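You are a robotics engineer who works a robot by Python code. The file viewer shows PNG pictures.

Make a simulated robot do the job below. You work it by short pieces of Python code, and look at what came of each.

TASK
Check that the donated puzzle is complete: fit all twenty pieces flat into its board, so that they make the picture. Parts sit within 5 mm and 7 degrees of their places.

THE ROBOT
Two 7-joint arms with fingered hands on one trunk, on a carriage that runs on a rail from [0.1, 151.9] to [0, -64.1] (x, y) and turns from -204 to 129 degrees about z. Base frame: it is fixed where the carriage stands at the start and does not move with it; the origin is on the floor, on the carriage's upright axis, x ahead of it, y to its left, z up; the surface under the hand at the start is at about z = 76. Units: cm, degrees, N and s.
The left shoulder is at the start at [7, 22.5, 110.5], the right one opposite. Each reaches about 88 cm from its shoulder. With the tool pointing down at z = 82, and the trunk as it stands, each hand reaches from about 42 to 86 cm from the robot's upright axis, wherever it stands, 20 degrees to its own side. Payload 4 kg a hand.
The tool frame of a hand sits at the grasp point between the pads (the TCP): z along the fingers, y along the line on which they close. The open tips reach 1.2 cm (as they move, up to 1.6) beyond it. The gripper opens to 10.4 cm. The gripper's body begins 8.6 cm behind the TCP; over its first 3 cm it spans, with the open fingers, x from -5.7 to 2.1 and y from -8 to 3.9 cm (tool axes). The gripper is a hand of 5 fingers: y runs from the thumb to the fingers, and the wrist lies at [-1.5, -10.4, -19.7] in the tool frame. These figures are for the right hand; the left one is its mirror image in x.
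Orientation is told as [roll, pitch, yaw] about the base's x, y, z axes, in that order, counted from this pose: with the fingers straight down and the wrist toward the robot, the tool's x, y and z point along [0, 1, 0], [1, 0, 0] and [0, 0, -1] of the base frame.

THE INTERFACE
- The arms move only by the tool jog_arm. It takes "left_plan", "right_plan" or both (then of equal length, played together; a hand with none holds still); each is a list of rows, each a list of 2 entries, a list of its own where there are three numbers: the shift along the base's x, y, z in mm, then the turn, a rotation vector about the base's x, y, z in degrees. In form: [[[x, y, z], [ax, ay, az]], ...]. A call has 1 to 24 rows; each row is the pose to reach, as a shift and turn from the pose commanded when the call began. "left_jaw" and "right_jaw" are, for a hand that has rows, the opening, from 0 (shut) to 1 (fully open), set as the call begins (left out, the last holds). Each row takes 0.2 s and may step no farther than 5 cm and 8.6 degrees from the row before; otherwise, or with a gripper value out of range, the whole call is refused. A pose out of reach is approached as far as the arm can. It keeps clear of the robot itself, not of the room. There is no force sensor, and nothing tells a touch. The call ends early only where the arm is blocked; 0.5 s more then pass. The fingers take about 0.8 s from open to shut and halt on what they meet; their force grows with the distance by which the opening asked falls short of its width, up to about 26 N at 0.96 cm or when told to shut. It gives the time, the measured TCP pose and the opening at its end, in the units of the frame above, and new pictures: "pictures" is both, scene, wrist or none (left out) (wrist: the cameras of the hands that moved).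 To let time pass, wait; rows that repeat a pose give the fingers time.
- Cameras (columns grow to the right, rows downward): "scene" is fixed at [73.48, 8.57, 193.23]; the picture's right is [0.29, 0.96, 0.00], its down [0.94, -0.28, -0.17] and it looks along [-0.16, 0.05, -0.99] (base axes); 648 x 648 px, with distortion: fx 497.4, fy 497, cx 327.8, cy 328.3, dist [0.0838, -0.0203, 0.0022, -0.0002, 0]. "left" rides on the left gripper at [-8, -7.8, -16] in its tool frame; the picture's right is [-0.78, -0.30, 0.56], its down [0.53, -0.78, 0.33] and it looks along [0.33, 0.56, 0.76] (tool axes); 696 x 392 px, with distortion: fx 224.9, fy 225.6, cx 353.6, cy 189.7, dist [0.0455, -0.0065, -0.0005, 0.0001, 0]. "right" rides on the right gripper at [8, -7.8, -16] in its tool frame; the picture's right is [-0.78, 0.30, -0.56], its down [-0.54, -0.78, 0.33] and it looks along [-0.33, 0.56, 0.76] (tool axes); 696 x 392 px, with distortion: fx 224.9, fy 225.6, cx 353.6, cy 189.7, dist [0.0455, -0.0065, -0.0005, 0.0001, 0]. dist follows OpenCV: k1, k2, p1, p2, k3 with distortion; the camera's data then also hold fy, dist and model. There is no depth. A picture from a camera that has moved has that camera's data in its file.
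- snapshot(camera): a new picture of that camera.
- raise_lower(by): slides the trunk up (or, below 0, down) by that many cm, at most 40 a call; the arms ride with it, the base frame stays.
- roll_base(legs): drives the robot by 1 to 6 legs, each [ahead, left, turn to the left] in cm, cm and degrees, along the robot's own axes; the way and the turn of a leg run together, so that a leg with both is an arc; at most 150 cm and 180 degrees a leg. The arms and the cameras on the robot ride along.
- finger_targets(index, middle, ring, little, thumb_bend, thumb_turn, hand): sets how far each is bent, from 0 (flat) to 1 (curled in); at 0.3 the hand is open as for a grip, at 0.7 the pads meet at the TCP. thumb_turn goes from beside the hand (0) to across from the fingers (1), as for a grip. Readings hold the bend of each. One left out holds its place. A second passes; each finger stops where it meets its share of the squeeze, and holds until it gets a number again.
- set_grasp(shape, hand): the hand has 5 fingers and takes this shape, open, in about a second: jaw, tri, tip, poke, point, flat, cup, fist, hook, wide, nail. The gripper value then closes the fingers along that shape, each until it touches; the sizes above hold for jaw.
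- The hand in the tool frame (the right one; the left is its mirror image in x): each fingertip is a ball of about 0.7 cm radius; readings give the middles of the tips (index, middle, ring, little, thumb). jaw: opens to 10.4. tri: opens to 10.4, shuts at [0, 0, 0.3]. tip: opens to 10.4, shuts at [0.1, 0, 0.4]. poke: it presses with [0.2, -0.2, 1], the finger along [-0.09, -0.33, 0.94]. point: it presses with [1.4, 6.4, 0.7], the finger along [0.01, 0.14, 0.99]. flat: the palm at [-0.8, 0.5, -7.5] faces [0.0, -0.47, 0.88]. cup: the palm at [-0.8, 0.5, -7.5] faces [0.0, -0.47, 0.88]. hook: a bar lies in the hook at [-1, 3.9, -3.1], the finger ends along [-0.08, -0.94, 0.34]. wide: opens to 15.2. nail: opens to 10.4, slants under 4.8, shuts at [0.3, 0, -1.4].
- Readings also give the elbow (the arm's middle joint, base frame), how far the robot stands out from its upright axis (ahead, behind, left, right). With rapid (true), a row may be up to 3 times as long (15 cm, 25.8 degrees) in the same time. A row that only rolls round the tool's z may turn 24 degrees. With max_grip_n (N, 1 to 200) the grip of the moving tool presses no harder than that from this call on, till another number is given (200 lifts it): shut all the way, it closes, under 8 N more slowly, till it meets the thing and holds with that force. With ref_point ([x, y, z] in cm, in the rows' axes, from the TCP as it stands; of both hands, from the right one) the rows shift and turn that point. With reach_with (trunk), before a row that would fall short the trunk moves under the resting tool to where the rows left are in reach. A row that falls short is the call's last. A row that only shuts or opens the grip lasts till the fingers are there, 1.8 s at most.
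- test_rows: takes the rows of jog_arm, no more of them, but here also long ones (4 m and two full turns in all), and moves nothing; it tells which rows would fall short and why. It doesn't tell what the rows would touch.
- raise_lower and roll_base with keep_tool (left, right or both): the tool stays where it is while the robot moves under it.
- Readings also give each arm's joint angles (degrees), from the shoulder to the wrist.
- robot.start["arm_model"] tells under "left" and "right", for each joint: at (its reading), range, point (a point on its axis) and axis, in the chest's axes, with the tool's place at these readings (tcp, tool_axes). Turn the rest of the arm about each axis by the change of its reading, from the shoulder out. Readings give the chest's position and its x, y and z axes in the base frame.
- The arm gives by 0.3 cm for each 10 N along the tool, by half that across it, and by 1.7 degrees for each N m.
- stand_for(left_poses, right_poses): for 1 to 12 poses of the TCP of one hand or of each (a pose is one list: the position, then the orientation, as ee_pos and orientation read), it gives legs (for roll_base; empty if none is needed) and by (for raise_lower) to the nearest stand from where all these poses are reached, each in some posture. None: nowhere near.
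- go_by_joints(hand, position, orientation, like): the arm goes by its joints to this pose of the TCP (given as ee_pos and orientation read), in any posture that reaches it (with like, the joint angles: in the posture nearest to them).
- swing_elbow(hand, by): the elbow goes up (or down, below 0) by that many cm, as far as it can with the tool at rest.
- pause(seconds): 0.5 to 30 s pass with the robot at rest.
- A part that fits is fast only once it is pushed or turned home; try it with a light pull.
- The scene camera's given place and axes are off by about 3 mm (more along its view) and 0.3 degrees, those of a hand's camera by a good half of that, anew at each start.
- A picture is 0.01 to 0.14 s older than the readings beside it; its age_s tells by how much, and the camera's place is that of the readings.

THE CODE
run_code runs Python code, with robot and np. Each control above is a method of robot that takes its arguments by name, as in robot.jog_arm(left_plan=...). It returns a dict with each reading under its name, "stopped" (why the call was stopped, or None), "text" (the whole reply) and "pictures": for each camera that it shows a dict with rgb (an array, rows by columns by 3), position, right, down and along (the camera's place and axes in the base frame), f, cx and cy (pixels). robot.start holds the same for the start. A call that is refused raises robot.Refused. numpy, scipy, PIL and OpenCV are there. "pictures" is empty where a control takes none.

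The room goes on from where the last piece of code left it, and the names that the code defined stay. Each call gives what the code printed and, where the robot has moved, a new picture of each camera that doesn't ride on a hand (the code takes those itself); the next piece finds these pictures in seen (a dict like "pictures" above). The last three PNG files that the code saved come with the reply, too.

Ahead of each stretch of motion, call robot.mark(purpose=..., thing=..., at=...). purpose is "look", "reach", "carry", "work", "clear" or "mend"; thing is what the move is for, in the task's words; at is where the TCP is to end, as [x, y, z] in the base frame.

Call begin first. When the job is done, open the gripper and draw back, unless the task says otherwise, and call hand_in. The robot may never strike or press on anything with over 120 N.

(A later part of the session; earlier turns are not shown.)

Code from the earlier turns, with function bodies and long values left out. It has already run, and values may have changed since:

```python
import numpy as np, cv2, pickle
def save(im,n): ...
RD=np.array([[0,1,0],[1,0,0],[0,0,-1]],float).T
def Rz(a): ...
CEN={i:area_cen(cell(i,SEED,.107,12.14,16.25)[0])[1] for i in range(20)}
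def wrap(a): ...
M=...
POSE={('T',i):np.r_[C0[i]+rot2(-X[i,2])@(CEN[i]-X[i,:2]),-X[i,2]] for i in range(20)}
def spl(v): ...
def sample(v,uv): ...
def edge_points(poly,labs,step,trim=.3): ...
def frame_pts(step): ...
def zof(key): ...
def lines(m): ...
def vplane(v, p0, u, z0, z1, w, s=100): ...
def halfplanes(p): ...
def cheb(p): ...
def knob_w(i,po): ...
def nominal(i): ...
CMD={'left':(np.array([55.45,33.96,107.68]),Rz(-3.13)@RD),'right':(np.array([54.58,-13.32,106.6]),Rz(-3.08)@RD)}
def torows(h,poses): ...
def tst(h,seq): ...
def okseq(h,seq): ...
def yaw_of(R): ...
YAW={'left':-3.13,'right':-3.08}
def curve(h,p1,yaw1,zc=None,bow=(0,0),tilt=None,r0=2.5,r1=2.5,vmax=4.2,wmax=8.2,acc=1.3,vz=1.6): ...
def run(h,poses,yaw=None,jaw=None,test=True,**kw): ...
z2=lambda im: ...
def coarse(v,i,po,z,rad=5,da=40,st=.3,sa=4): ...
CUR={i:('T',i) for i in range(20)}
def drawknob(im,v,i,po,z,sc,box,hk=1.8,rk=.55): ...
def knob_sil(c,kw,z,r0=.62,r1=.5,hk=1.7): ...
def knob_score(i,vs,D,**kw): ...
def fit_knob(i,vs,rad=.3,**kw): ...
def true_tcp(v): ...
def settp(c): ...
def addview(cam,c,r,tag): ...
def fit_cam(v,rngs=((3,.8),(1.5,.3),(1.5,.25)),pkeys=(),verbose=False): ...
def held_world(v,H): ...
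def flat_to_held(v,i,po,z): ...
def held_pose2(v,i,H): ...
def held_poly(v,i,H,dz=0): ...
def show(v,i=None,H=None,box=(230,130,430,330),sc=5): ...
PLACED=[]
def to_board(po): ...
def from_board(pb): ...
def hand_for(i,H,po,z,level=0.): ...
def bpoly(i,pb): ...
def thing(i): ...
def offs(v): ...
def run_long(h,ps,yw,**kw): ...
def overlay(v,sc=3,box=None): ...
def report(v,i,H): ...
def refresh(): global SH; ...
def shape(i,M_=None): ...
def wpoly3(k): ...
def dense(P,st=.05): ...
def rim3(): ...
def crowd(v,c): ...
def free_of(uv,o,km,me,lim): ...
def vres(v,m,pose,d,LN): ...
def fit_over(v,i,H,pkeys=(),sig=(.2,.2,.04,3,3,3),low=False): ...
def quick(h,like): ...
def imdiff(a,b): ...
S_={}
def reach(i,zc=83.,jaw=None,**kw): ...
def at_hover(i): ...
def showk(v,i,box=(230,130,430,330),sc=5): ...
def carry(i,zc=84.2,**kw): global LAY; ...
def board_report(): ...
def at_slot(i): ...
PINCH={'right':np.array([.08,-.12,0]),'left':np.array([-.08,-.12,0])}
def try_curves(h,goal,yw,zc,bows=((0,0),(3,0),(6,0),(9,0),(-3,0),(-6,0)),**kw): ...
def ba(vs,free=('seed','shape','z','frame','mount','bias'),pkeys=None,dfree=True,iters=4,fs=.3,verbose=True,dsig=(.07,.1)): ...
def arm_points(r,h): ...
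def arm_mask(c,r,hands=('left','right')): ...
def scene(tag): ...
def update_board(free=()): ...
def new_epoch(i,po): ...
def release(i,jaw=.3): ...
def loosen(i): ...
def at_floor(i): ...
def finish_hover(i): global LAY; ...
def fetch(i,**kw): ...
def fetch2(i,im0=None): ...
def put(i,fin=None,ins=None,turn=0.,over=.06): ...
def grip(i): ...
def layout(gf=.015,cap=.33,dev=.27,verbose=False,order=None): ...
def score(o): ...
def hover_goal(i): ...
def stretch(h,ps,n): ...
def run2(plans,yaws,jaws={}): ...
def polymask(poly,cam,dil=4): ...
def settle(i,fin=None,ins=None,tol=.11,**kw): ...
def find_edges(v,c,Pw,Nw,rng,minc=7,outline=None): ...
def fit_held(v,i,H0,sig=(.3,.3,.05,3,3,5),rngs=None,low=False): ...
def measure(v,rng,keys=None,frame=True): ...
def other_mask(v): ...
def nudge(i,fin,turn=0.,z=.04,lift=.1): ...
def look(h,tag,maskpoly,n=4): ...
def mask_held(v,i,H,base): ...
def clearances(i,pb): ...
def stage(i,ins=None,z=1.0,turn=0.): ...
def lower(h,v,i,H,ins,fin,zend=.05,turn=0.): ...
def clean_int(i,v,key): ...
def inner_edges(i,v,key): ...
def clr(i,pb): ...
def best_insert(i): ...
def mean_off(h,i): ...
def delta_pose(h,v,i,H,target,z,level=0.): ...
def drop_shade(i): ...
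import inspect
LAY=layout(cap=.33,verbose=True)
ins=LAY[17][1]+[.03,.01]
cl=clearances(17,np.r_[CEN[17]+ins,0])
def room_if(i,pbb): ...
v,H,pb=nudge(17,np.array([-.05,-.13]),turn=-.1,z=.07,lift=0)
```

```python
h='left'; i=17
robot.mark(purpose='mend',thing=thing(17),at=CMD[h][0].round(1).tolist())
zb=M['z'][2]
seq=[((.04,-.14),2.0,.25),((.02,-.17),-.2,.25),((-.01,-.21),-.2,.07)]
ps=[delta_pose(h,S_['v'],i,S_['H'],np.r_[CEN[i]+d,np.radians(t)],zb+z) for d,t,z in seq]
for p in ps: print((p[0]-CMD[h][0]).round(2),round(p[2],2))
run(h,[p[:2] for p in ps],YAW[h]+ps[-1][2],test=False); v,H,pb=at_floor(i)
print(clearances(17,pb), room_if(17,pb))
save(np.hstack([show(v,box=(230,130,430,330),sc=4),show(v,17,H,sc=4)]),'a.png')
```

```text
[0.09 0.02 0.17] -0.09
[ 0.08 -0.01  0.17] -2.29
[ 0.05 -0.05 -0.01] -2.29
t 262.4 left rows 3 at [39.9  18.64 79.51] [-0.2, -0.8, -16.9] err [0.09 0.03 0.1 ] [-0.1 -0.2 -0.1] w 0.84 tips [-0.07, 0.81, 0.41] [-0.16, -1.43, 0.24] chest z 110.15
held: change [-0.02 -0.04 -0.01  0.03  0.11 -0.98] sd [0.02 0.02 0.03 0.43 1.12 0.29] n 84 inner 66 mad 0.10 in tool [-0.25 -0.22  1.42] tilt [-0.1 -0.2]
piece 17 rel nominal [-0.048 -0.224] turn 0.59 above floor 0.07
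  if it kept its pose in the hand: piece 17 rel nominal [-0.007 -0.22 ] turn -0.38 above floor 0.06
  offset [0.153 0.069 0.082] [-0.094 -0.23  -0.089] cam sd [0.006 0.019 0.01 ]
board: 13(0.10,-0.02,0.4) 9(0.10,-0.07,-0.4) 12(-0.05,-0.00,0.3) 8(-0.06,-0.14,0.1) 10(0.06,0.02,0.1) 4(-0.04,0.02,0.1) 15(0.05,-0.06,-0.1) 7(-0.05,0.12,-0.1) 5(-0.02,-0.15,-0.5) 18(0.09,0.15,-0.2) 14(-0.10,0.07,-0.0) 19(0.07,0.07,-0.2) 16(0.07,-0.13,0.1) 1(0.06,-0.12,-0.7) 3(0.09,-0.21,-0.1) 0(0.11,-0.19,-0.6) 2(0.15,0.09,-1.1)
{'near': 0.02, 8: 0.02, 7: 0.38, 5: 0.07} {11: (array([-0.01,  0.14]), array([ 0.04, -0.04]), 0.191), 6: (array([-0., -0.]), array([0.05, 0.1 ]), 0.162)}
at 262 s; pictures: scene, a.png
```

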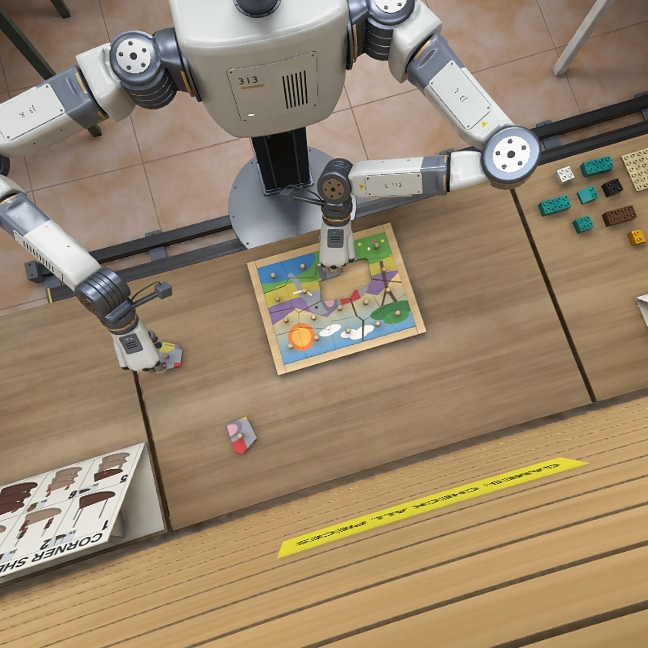

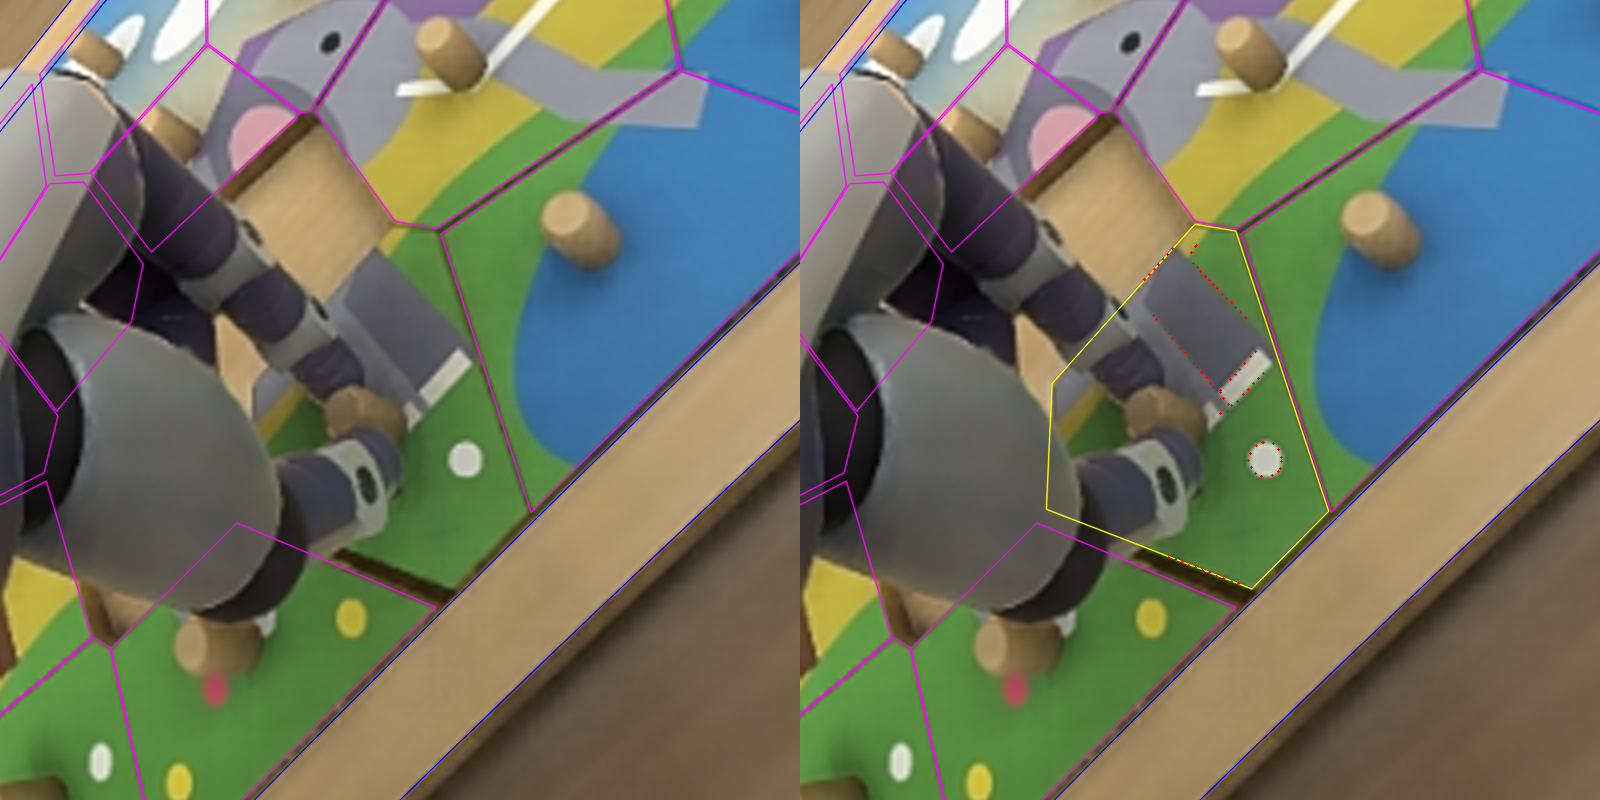

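```python
v=release(17)
LAY=layout(cap=.33,verbose=True)
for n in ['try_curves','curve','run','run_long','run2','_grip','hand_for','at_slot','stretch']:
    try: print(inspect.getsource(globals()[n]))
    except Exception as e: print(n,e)
print(robot.start['text'][:1500] if 'text' in robot.start else '')
```

```text
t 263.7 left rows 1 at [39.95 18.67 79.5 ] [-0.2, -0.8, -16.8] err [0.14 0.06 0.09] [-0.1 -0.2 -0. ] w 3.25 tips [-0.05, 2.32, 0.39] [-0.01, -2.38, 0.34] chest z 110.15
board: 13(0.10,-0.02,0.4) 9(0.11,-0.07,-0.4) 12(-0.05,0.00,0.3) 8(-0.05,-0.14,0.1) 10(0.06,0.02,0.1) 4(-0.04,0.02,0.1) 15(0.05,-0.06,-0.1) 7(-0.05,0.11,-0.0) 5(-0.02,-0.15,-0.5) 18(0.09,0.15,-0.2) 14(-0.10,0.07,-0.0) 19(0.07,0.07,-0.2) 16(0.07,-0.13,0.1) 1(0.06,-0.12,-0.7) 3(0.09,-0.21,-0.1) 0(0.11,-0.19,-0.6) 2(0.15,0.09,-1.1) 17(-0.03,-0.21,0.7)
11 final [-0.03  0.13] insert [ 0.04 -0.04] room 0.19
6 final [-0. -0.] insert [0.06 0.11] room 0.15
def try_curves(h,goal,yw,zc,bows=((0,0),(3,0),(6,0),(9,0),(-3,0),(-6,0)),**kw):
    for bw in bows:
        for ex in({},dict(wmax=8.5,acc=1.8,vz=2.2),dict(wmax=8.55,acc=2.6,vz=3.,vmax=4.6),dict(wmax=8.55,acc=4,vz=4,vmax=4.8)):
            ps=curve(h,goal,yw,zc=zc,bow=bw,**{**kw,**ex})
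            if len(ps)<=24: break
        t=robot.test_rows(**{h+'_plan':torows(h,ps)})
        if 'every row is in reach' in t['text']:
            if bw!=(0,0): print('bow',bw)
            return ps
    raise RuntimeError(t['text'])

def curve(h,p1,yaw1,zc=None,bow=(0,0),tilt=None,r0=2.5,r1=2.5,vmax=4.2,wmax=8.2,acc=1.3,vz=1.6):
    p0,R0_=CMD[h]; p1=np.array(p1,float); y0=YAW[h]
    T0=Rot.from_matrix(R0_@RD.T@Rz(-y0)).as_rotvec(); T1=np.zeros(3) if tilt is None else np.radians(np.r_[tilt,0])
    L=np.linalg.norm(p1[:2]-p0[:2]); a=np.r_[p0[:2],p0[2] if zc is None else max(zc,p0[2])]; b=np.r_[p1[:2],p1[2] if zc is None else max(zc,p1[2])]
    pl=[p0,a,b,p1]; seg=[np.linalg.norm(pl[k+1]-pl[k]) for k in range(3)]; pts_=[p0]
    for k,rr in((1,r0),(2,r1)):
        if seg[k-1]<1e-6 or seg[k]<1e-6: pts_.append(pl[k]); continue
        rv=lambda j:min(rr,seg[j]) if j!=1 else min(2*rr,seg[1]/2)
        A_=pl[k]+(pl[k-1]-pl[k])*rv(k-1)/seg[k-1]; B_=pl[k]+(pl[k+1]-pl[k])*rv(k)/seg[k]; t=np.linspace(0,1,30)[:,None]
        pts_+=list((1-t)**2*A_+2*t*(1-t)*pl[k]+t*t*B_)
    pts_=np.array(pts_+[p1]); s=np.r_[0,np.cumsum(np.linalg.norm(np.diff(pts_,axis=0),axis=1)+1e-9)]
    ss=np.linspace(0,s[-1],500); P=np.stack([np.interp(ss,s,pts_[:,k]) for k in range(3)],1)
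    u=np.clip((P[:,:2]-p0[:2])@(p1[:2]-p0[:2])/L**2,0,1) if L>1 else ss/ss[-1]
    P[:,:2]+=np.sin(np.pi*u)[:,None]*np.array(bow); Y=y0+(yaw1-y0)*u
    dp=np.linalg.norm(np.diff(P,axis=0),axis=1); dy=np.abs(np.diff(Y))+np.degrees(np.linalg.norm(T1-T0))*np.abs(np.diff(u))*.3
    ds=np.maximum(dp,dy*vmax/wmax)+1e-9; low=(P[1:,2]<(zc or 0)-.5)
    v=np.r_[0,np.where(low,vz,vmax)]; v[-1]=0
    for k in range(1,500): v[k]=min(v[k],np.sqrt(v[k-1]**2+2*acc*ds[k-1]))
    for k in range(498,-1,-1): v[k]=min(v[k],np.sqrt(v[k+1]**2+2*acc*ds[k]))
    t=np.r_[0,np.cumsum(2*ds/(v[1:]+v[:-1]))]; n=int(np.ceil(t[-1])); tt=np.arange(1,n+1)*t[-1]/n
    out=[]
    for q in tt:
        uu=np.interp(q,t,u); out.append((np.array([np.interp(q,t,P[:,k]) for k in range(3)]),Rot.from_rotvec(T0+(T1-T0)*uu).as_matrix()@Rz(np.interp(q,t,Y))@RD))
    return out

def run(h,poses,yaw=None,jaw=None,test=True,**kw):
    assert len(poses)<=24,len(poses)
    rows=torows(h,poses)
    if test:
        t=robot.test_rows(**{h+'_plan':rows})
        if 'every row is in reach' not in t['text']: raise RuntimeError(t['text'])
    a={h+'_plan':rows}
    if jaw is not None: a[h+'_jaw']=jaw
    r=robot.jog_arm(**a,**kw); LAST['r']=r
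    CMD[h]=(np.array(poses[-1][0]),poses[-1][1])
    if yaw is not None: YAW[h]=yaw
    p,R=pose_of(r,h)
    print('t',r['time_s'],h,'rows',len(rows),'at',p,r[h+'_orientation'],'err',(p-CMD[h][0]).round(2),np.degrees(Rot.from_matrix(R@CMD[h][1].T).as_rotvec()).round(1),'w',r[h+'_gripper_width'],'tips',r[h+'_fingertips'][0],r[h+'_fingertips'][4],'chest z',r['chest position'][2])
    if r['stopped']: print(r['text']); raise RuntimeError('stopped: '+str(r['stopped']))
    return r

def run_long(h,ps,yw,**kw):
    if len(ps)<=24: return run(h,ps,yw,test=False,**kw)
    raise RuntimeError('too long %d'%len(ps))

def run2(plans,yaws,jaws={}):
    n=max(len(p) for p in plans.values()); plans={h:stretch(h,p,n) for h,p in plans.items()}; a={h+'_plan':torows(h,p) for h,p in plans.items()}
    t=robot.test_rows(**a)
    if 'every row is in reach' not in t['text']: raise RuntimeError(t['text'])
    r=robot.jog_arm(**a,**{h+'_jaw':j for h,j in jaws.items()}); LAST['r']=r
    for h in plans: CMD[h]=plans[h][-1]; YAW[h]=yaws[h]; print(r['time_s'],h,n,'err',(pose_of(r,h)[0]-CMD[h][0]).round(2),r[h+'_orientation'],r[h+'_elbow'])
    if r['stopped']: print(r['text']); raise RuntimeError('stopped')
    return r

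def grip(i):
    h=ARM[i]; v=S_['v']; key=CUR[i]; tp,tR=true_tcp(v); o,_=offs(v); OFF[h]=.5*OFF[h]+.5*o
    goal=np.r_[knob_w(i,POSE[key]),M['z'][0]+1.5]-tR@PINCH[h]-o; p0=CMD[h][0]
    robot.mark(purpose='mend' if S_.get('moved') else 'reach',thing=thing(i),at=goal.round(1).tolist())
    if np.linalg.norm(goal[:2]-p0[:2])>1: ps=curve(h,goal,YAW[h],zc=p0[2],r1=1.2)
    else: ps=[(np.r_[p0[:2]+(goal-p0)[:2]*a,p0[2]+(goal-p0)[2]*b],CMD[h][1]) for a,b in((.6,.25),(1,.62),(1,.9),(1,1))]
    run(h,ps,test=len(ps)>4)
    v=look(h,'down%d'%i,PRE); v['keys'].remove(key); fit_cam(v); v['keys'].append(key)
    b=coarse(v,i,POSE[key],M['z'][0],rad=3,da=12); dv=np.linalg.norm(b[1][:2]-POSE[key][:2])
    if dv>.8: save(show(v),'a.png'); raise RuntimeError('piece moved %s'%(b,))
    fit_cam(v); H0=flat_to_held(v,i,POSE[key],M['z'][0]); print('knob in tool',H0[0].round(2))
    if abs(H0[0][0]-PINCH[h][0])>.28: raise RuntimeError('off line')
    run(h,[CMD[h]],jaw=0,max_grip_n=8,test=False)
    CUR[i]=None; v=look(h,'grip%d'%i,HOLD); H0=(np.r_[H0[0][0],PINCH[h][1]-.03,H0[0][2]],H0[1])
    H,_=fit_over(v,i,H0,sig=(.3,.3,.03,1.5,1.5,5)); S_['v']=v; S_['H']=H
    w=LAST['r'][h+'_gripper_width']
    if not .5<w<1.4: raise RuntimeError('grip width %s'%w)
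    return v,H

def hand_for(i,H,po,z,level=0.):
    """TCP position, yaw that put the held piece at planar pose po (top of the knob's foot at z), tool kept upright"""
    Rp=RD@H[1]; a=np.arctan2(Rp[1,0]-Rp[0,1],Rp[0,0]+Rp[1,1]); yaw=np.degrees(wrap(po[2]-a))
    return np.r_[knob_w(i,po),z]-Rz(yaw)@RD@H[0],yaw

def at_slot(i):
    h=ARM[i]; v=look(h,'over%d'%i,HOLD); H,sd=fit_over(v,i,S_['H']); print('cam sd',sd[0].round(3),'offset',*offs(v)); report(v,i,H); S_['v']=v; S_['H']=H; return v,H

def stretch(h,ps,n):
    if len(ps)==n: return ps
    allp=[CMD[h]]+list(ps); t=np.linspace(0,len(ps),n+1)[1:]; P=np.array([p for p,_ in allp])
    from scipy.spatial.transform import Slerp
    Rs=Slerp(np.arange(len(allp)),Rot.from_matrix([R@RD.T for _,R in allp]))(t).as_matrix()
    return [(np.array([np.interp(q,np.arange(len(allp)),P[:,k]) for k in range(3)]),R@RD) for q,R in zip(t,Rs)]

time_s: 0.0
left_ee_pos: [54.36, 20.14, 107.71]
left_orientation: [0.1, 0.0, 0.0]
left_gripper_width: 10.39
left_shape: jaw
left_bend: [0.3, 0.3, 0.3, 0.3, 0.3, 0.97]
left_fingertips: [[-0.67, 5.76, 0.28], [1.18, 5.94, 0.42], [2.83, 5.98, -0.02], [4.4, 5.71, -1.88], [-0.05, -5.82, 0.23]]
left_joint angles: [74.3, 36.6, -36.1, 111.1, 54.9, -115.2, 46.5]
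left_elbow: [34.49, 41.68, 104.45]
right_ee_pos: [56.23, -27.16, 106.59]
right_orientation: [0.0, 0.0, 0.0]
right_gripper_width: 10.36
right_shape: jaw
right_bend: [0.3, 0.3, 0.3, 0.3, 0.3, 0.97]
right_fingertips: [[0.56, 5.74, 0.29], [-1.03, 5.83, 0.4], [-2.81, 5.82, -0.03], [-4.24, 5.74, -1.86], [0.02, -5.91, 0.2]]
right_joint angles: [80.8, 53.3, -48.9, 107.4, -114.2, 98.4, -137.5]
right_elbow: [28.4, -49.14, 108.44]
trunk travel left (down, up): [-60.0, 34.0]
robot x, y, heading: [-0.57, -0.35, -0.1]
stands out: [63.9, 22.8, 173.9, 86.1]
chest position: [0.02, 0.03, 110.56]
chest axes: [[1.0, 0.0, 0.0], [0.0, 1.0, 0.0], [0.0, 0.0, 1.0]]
at 264 s; pictures: scene
```

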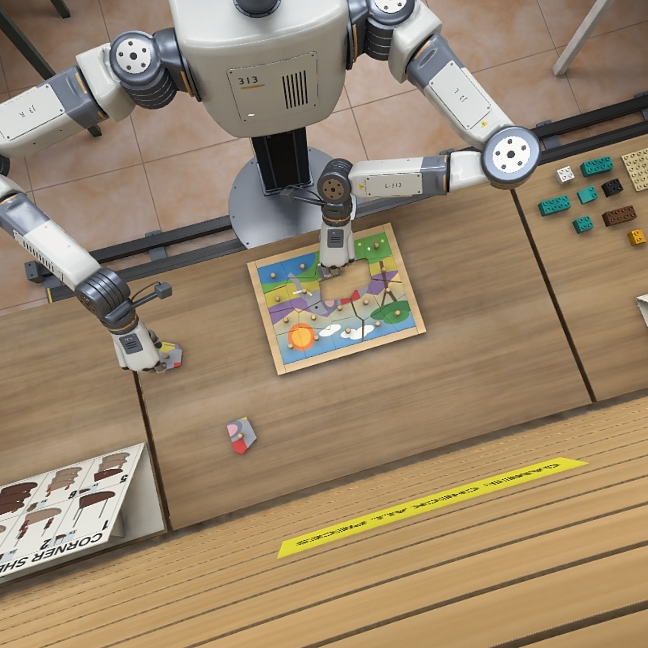

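```python
h='left'; goal=np.array([50,57,90.]); yw=-60
ps=try_curves(h,goal,yw,86.,r0=2.2,vz=2.)
for p,R in ps[:5]: print(p.round(1))
robot.mark(purpose='clear',thing=thing(17),at=goal.tolist())
run(h,ps,yw,test=False)
v=at_hover(11); im0=showk(v,11,(250,150,410,310),4); scene('s11'); update_board(); save(im0,'a.png')
# dry test of the carry
key=CUR[11]; Hh=(np.r_[PINCH['right'][:2],1.47],(Rz(0)@RD).T@Rz(np.degrees(POSE[key][2])))
goal,yw=hand_for(11,Hh,from_board(np.r_[CEN[11],0]),M['z'][2]+1.3); print(goal,yw)
ps=try_curves('right',goal,yw,84.2); print(len(ps))
```

```text
[39.8 18.6 80. ]
[39.8 18.6 81.7]
[39.8 18.6 83.6]
[40.  19.3 85.3]
[40.6 21.4 86.2]
t 267.4 left rows 16 at [50.03 56.89 90.06] [-0.1, 0.2, -60.1] err [ 0.03 -0.11  0.06] [ 0.1  0.2 -0.1] w 3.25 tips [-0.05, 2.32, 0.39] [-0.01, -2.38, 0.34] chest z 110.45
match 0.122 shift 0.00 turn 4
pose refined by [-0.037  0.001 -0.088] offset [ 0.036  0.029 -0.045] [ 0.058 -0.039  0.043]
knob [ 0.02 -0.03] inner pts 107
board: 13(0.11,-0.02,0.4) 9(0.10,-0.06,-0.4) 12(-0.05,0.00,0.3) 8(-0.05,-0.14,0.1) 10(0.06,0.02,0.1) 4(-0.05,0.02,0.0) 15(0.05,-0.06,-0.1) 7(-0.05,0.11,0.0) 5(-0.03,-0.15,-0.5) 18(0.09,0.14,-0.3) 14(-0.11,0.08,-0.1) 19(0.08,0.06,-0.3) 16(0.07,-0.13,0.1) 1(0.06,-0.12,-0.7) 3(0.09,-0.20,-0.1) 0(0.10,-0.19,-0.6) 2(0.15,0.09,-1.0) 17(-0.04,-0.21,0.7)
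[44.305 24.06  80.771] -67.91203592821118
18
at 267 s; pictures: scene, a.png
```

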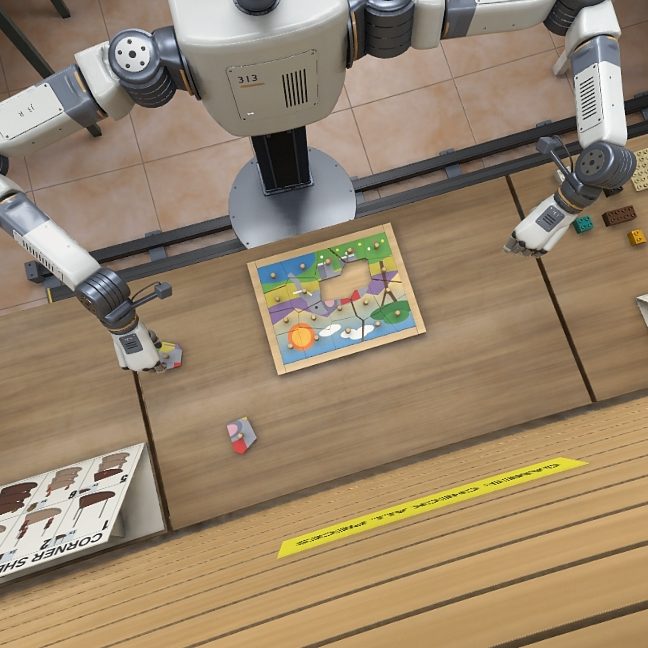

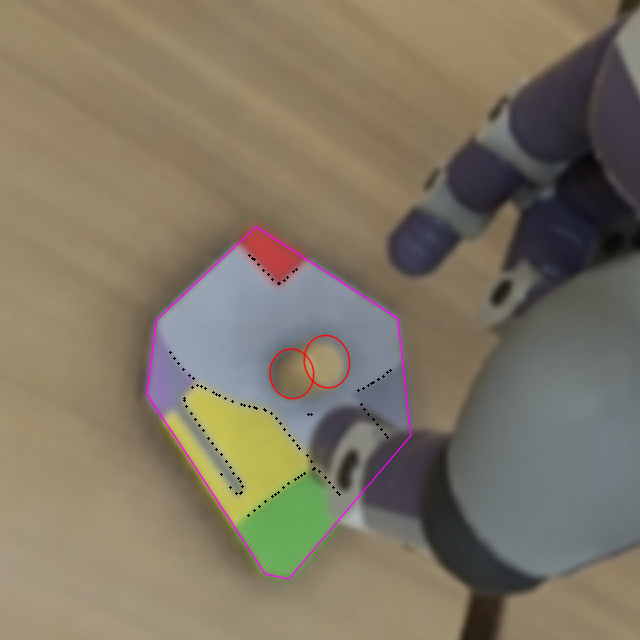

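```python
print(drop_shade(11), thing(11))
fetch2(11,im0)
```

```text
2 puzzle piece (hind body)
t 268.6 right rows 4 at [ 50.68 -23.58  78.53] [0.2, 0.1, 0.1] err [ 0.14  0.13 -0.02] [0.2 0.1 0.1] w 3.21 tips [0.07, 2.27, 0.36] [-0.03, -2.44, 0.33] chest z 110.45
knob in tool [ 0.02 -0.24  1.55]
t 270.3 right rows 1 at [ 50.67 -23.59  78.55] [0.1, 0.1, 0.0] err [ 0.13  0.12 -0.  ] [ 0.1  0.1 -0. ] w 0.82 tips [0.22, 0.96, 0.38] [-0.03, -1.31, 0.22] chest z 110.45
held: change [-0.01  0.01 -0.02  0.79 -0.45 -4.01] sd [0.01 0.01 0.02 0.43 0.68 0.26] n 115 inner 60 mad 0.11 in tool [ 0.   -0.14  1.53] tilt [0.8 0.5]
plan (array([-0.026,  0.131]), array([ 0.038, -0.037]), np.float64(0.19441092847973016)) least room later 0.15
t 274.8 right rows 20 at [44.34 24.01 80.69] [-0.1, 0.3, -71.8] err [ 0.01  0.03 -0.11] [0.3 0.2 0.1] w 0.82 tips [0.22, 0.96, 0.38] [0.01, -1.33, 0.26] chest z 110.55
held: change [ 0.04 -0.02  0.    1.6   0.2   2.16] sd [0.02 0.02 0.03 0.45 0.86 0.3 ] n 117 inner 62 mad 0.12 in tool [ 0.04 -0.16  1.53] tilt [ 1.1 -2.3]
cam sd [0.004 0.004 0.007 0.025 0.037 0.015] offset [ 0.131 -0.032  0.035] [0.184 0.083 0.148]
piece 11 rel nominal [ 0.131 -0.072] turn -2.00 above floor 1.30
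board: 13(0.11,-0.03,0.3) 9(0.11,-0.07,-0.4) 12(-0.05,0.00,0.3) 8(-0.05,-0.14,0.1) 10(0.05,0.03,0.3) 4(-0.05,0.03,0.1) 15(0.06,-0.05,-0.1) 7(-0.05,0.11,0.0) 5(-0.03,-0.15,-0.5) 18(0.09,0.13,-0.1) 14(-0.10,0.08,-0.2) 19(0.09,0.06,-0.3) 16(0.07,-0.13,0.0) 1(0.06,-0.12,-0.7) 3(0.09,-0.21,-0.0) 0(0.10,-0.19,-0.3) 2(0.16,0.08,-1.2) 17(-0.04,-0.21,0.7)
held: change [ 0.   -0.    0.    0.06  0.02  0.03] sd [0.01 0.01 0.02 0.41 0.77 0.28] n 117 inner 62 mad 0.12 in tool [ 0.04 -0.16  1.53] tilt [ 1.1 -2.4]
piece 11 rel nominal [ 0.134 -0.072] turn -2.04 above floor 1.31
plan: final [-0.02  0.12] insert [ 0.04 -0.05] room 0.20 | later {11: 0.2, 6: 0.16}
at 275 s; pictures: scene, a.png
```

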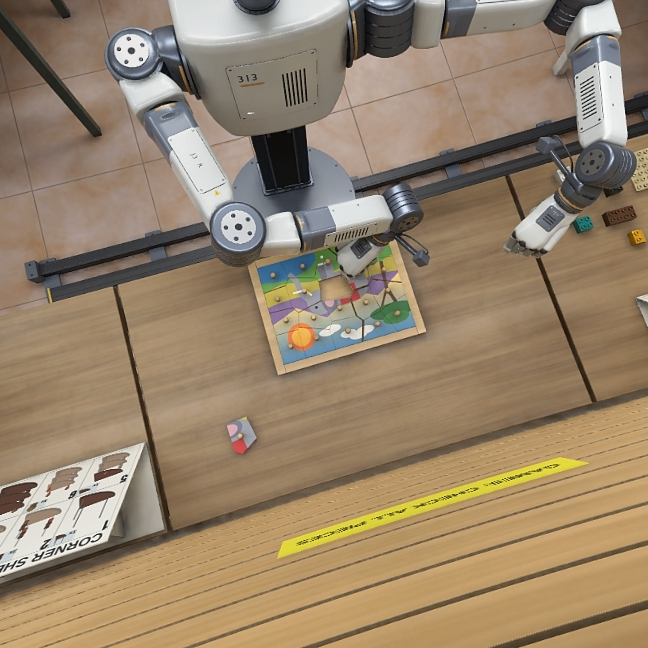

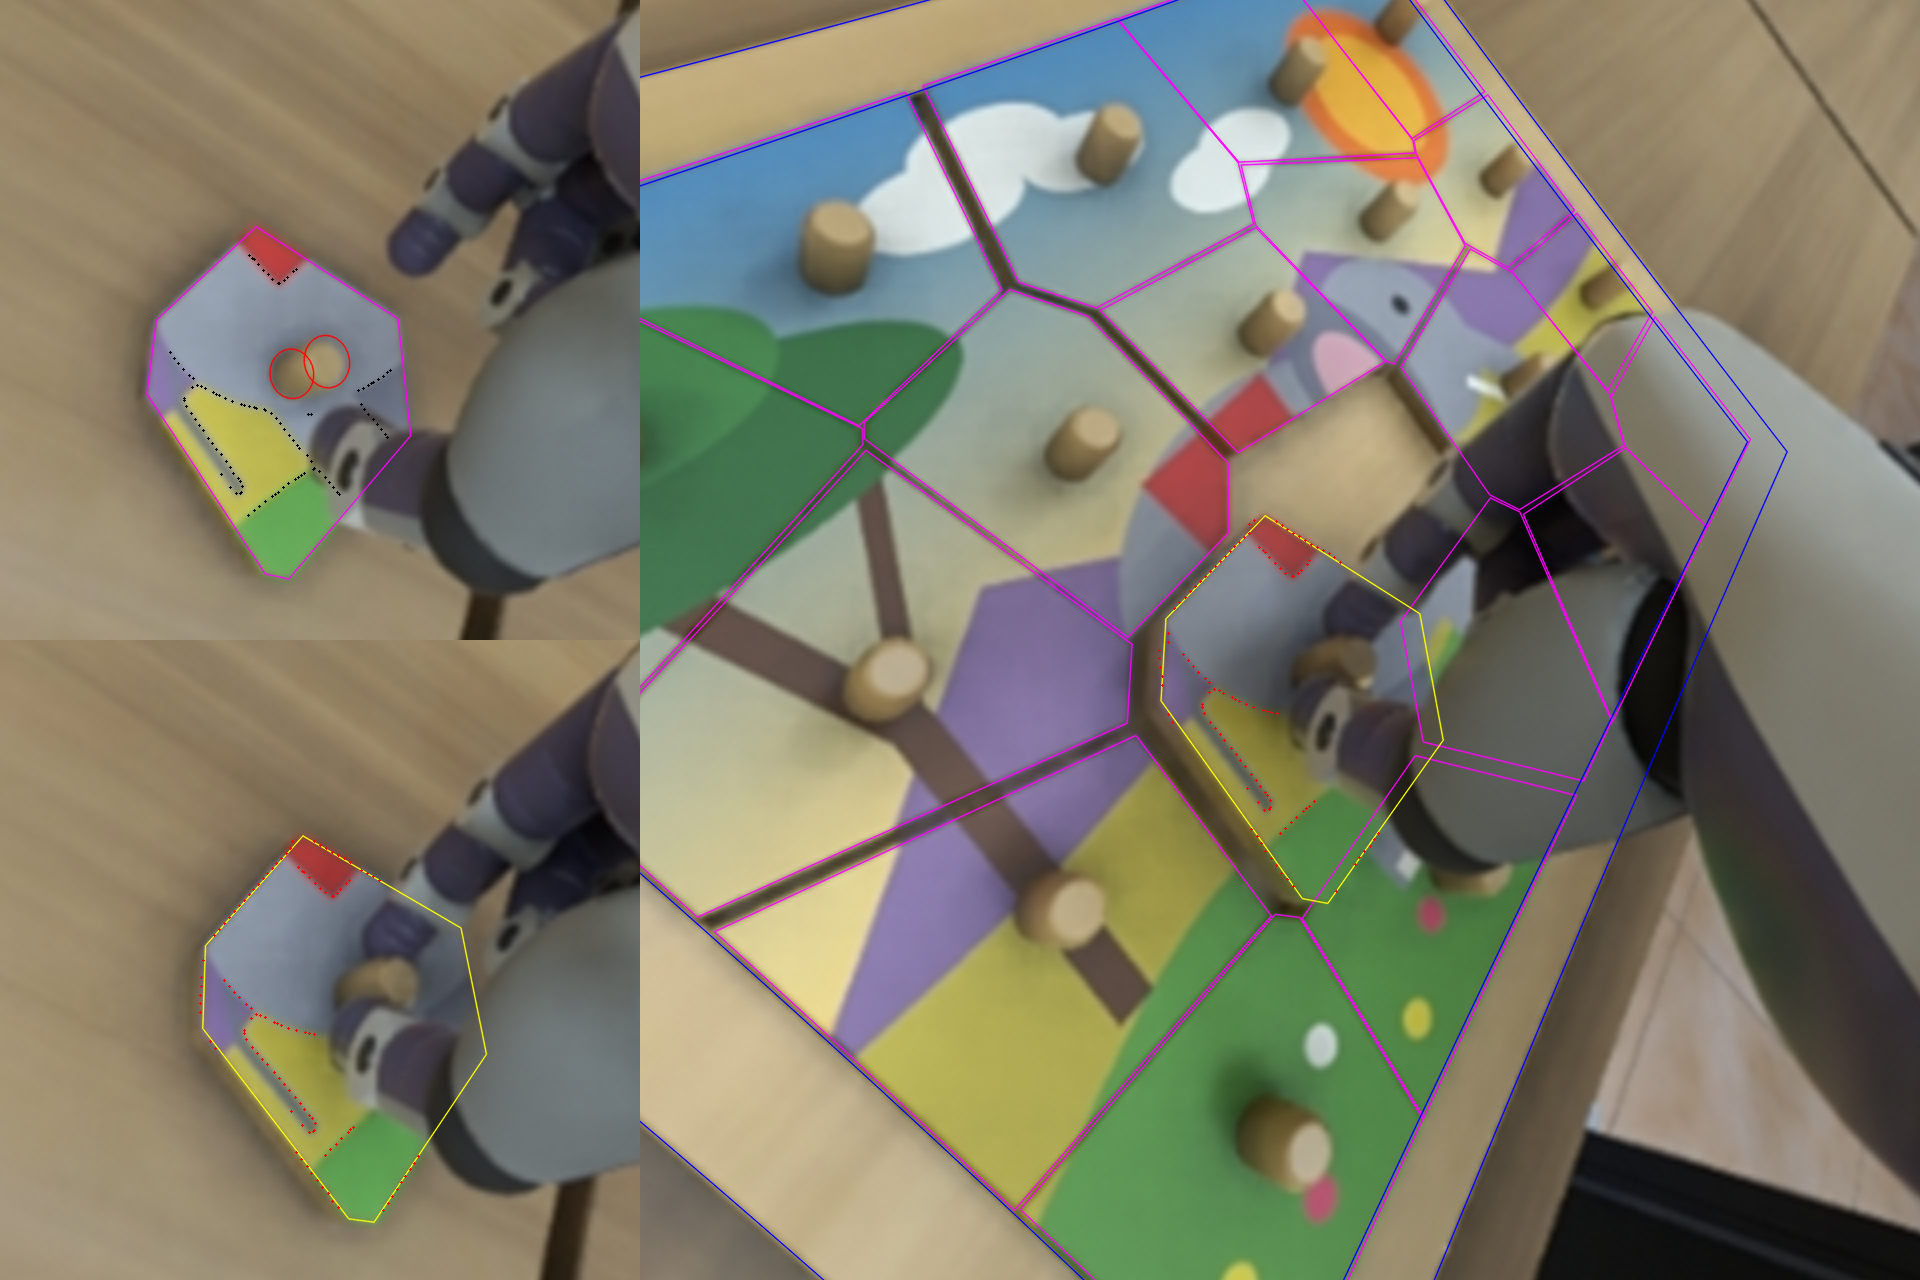

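```python
ins,tn=best_insert(11)
assert np.linalg.norm(ins)<.4 and abs(tn)<2
v,H,pb=stage(11,ins=ins,turn=tn,z=.95)
save(show(v,11,H,sc=5),'a.png')
```

```text
best insert [ 0.05 -0.1 ] turn -0.23 {4: 0.28, 7: 0.22, 14: 0.28, 19: 0.26, 2: 0.22, 17: 0.24}
t 275.5 right rows 1 at [44.45 23.97 80.42] [0.2, -1.8, -69.9] err [ 0.2  -0.04 -0.03] [0.  0.  0.2] w 0.82 tips [0.22, 0.96, 0.38] [0.01, -1.33, 0.26] chest z 110.53
held: change [-0.01  0.    0.01 -0.22  0.06 -0.13] sd [0.01 0.01 0.02 0.42 0.81 0.29] n 117 inner 62 mad 0.14 in tool [ 0.03 -0.15  1.54] tilt [ 0.2 -0.3]
piece 11 rel nominal [ 0.073 -0.068] turn -0.05 above floor 0.98
  offset [0.164 0.015 0.082] [-0.079  0.119  0.181] {4: 0.27, 7: 0.25, 14: 0.24, 19: 0.22, 2: 0.19, 17: 0.29}
at 275 s; pictures: scene, a.png
```

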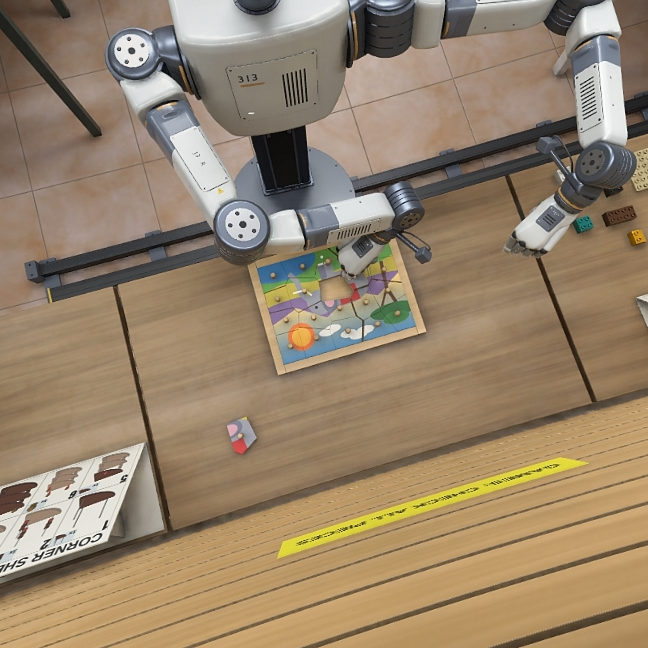

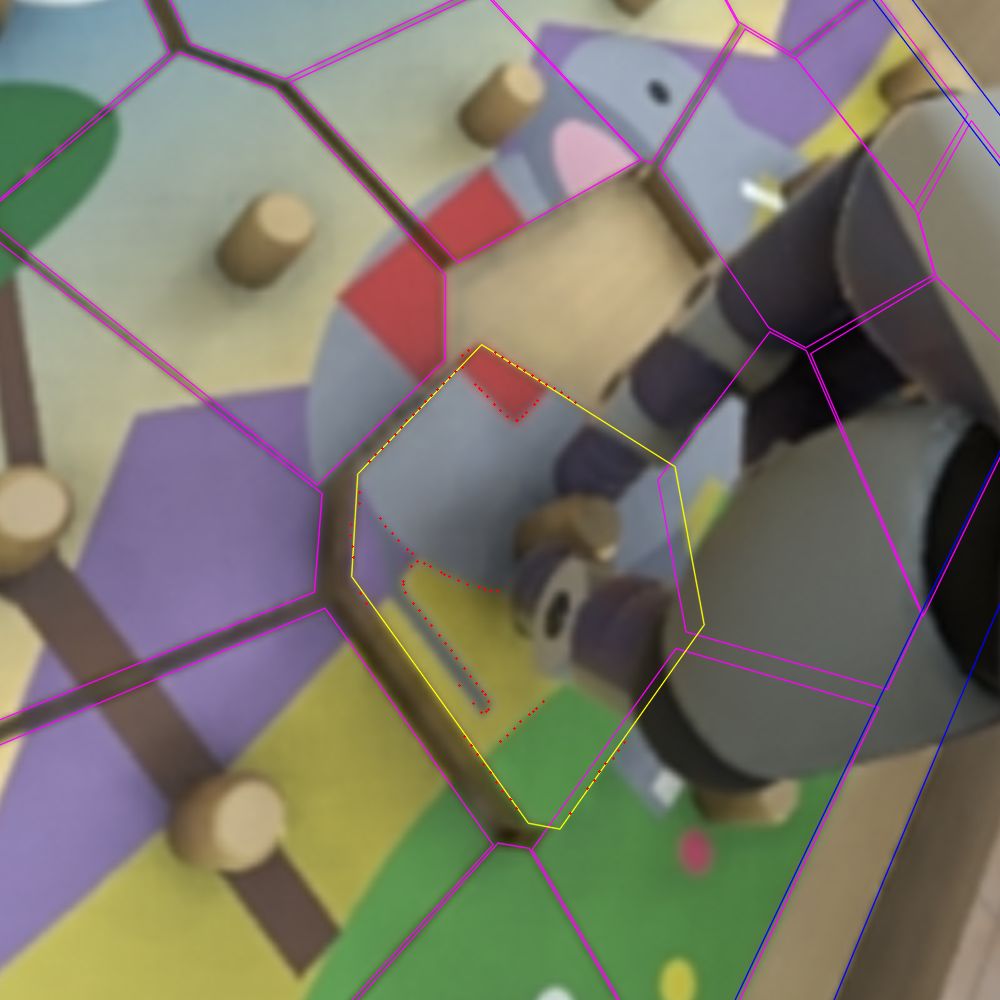

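```python
fin=np.array([-.03,.11]); print(clearances(11,np.r_[CEN[11]+fin,0]))
v,H,pb=put(11,fin=fin,ins=ins,over=.02); print(clearances(11,pb),room_if(11,pb))
save(np.hstack([show(v,box=(230,130,430,330),sc=4),show(v,11,H,sc=4)]),'a.png')
```

```text
{4: 0.06, 7: 0.14, 14: 0.07, 19: 0.17, 2: 0.28, 17: 0.36}
t 277.0 right rows 6 at [44.12 24.28 79.52] [0.5, -2.1, -69.9] err [-0.03  0.05 -0.01] [ 0.  -0.2  0.1] w 0.78 tips [0.22, 0.96, 0.38] [0.04, -1.33, 0.29] chest z 110.81
held: change [ 0.    0.01  0.02 -0.57 -0.21  0.46] sd [0.02 0.02 0.03 0.47 0.97 0.32] n 92 inner 63 mad 0.12 in tool [ 0.03 -0.14  1.56] tilt [-0.1  0.4]
piece 11 rel nominal [-0.109  0.105] turn -0.52 above floor -0.01
  if it kept its pose in the hand: piece 11 rel nominal [-0.118  0.115] turn -0.05 above floor 0.01
  offset [ 0.063 -0.026  0.023] [ 0.012 -0.069  0.106] cam sd [0.013 0.007 0.01 ]
board: 13(0.12,-0.03,0.3) 9(0.11,-0.06,-0.4) 12(-0.05,0.00,0.3) 8(-0.05,-0.14,0.1) 10(0.05,0.03,0.3) 4(-0.06,0.02,0.2) 15(0.07,-0.05,-0.1) 7(-0.06,0.10,0.1) 5(-0.03,-0.15,-0.6) 18(0.09,0.12,-0.1) 14(-0.10,0.07,-0.3) 19(0.10,0.05,-0.3) 16(0.08,-0.14,-0.0) 1(0.07,-0.12,-0.7) 3(0.09,-0.23,-0.0) 0(0.10,-0.20,-0.2) 2(0.17,0.05,-1.3) 17(-0.04,-0.21,0.7)
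{4: 0.02, 7: 0.05, 14: 0.07, 19: 0.24, 2: 0.38, 17: 0.3} {6: (array([-0., -0.]), array([0.07, 0.05]), 0.165)}
at 277 s; pictures: scene, a.png
```

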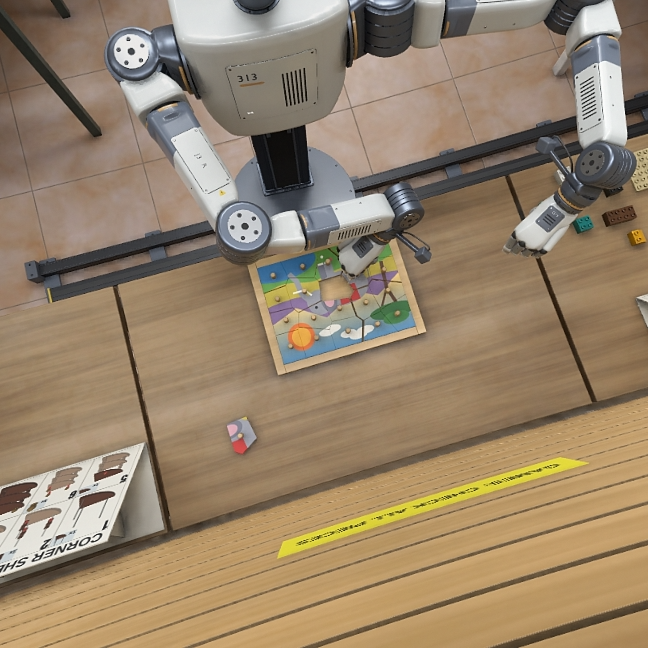

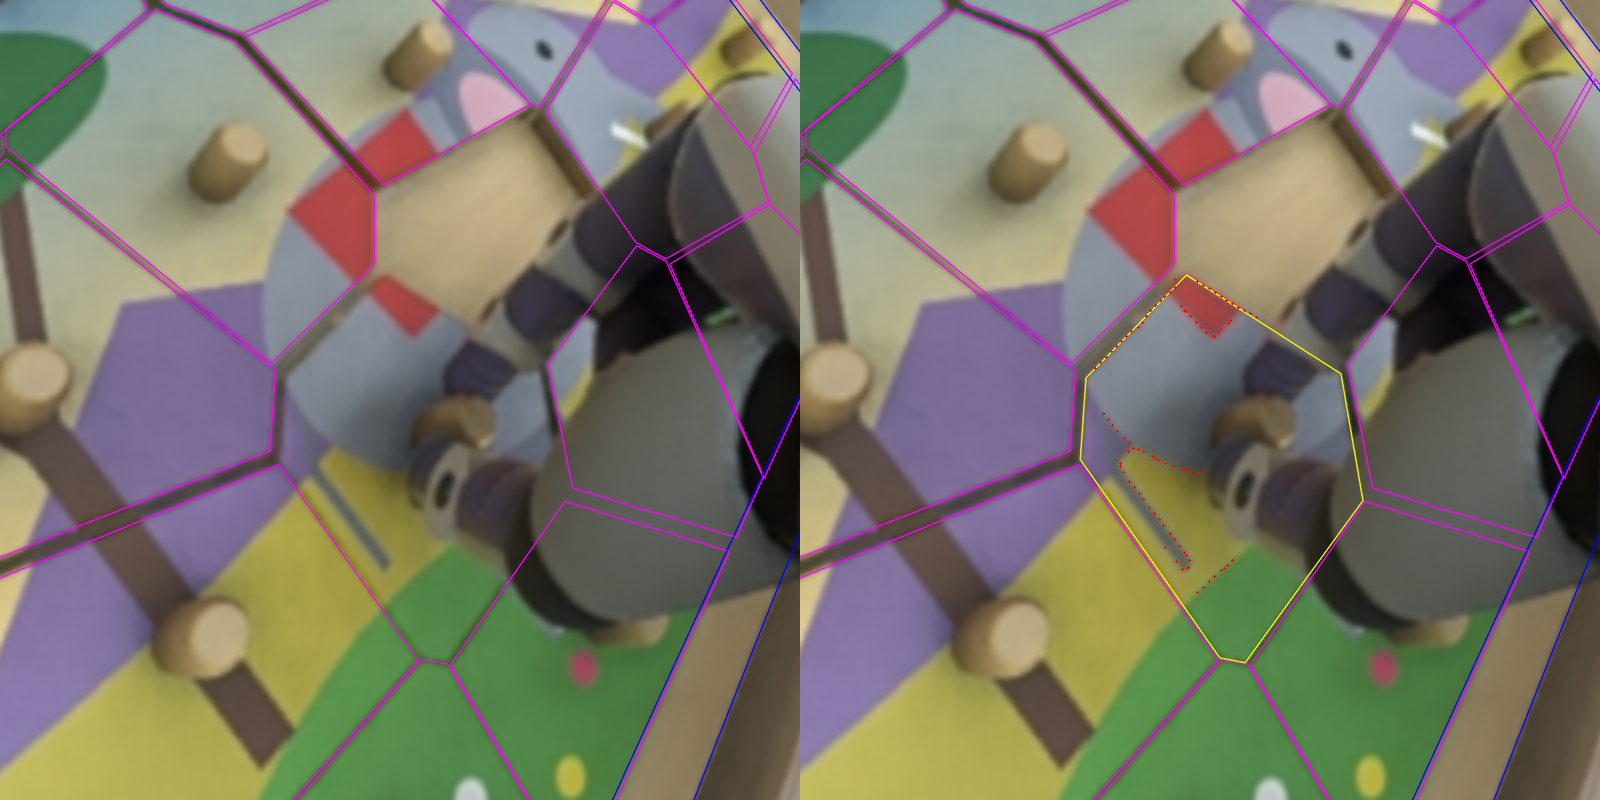

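```python
v=release(11)
save(show(v,box=(230,130,430,330),sc=5),'b.png')
LAY=layout(cap=.33,verbose=True); best_insert(6)
```

```text
t 278.3 right rows 1 at [44.13 24.28 79.56] [0.5, -2.1, -69.9] err [-0.02  0.05  0.03] [ 0.  -0.2  0.1] w 3.28 tips [-0.05, 2.28, 0.38] [-0.03, -2.42, 0.29] chest z 110.81
board: 13(0.12,-0.03,0.3) 9(0.12,-0.06,-0.4) 12(-0.05,0.00,0.3) 8(-0.05,-0.14,0.1) 10(0.05,0.03,0.3) 4(-0.07,0.02,0.3) 15(0.08,-0.04,-0.0) 7(-0.06,0.10,0.1) 5(-0.02,-0.16,-0.7) 18(0.09,0.11,-0.0) 14(-0.10,0.07,-0.2) 19(0.10,0.05,-0.3) 16(0.09,-0.14,-0.1) 1(0.07,-0.13,-0.7) 3(0.10,-0.23,0.0) 0(0.11,-0.21,-0.1) 2(0.17,0.06,-1.3) 17(-0.04,-0.21,0.7) 11(-0.11,0.12,-0.8)
6 final [-0. -0.] insert [0.07 0.05] room 0.17
best insert [0.05 0.02] turn 0.20 {5: 0.27, 1: 0.23, 0: 0.19, 2: 0.22, 17: 0.19, 11: 0.23}
at 278 s; pictures: scene, b.png
```

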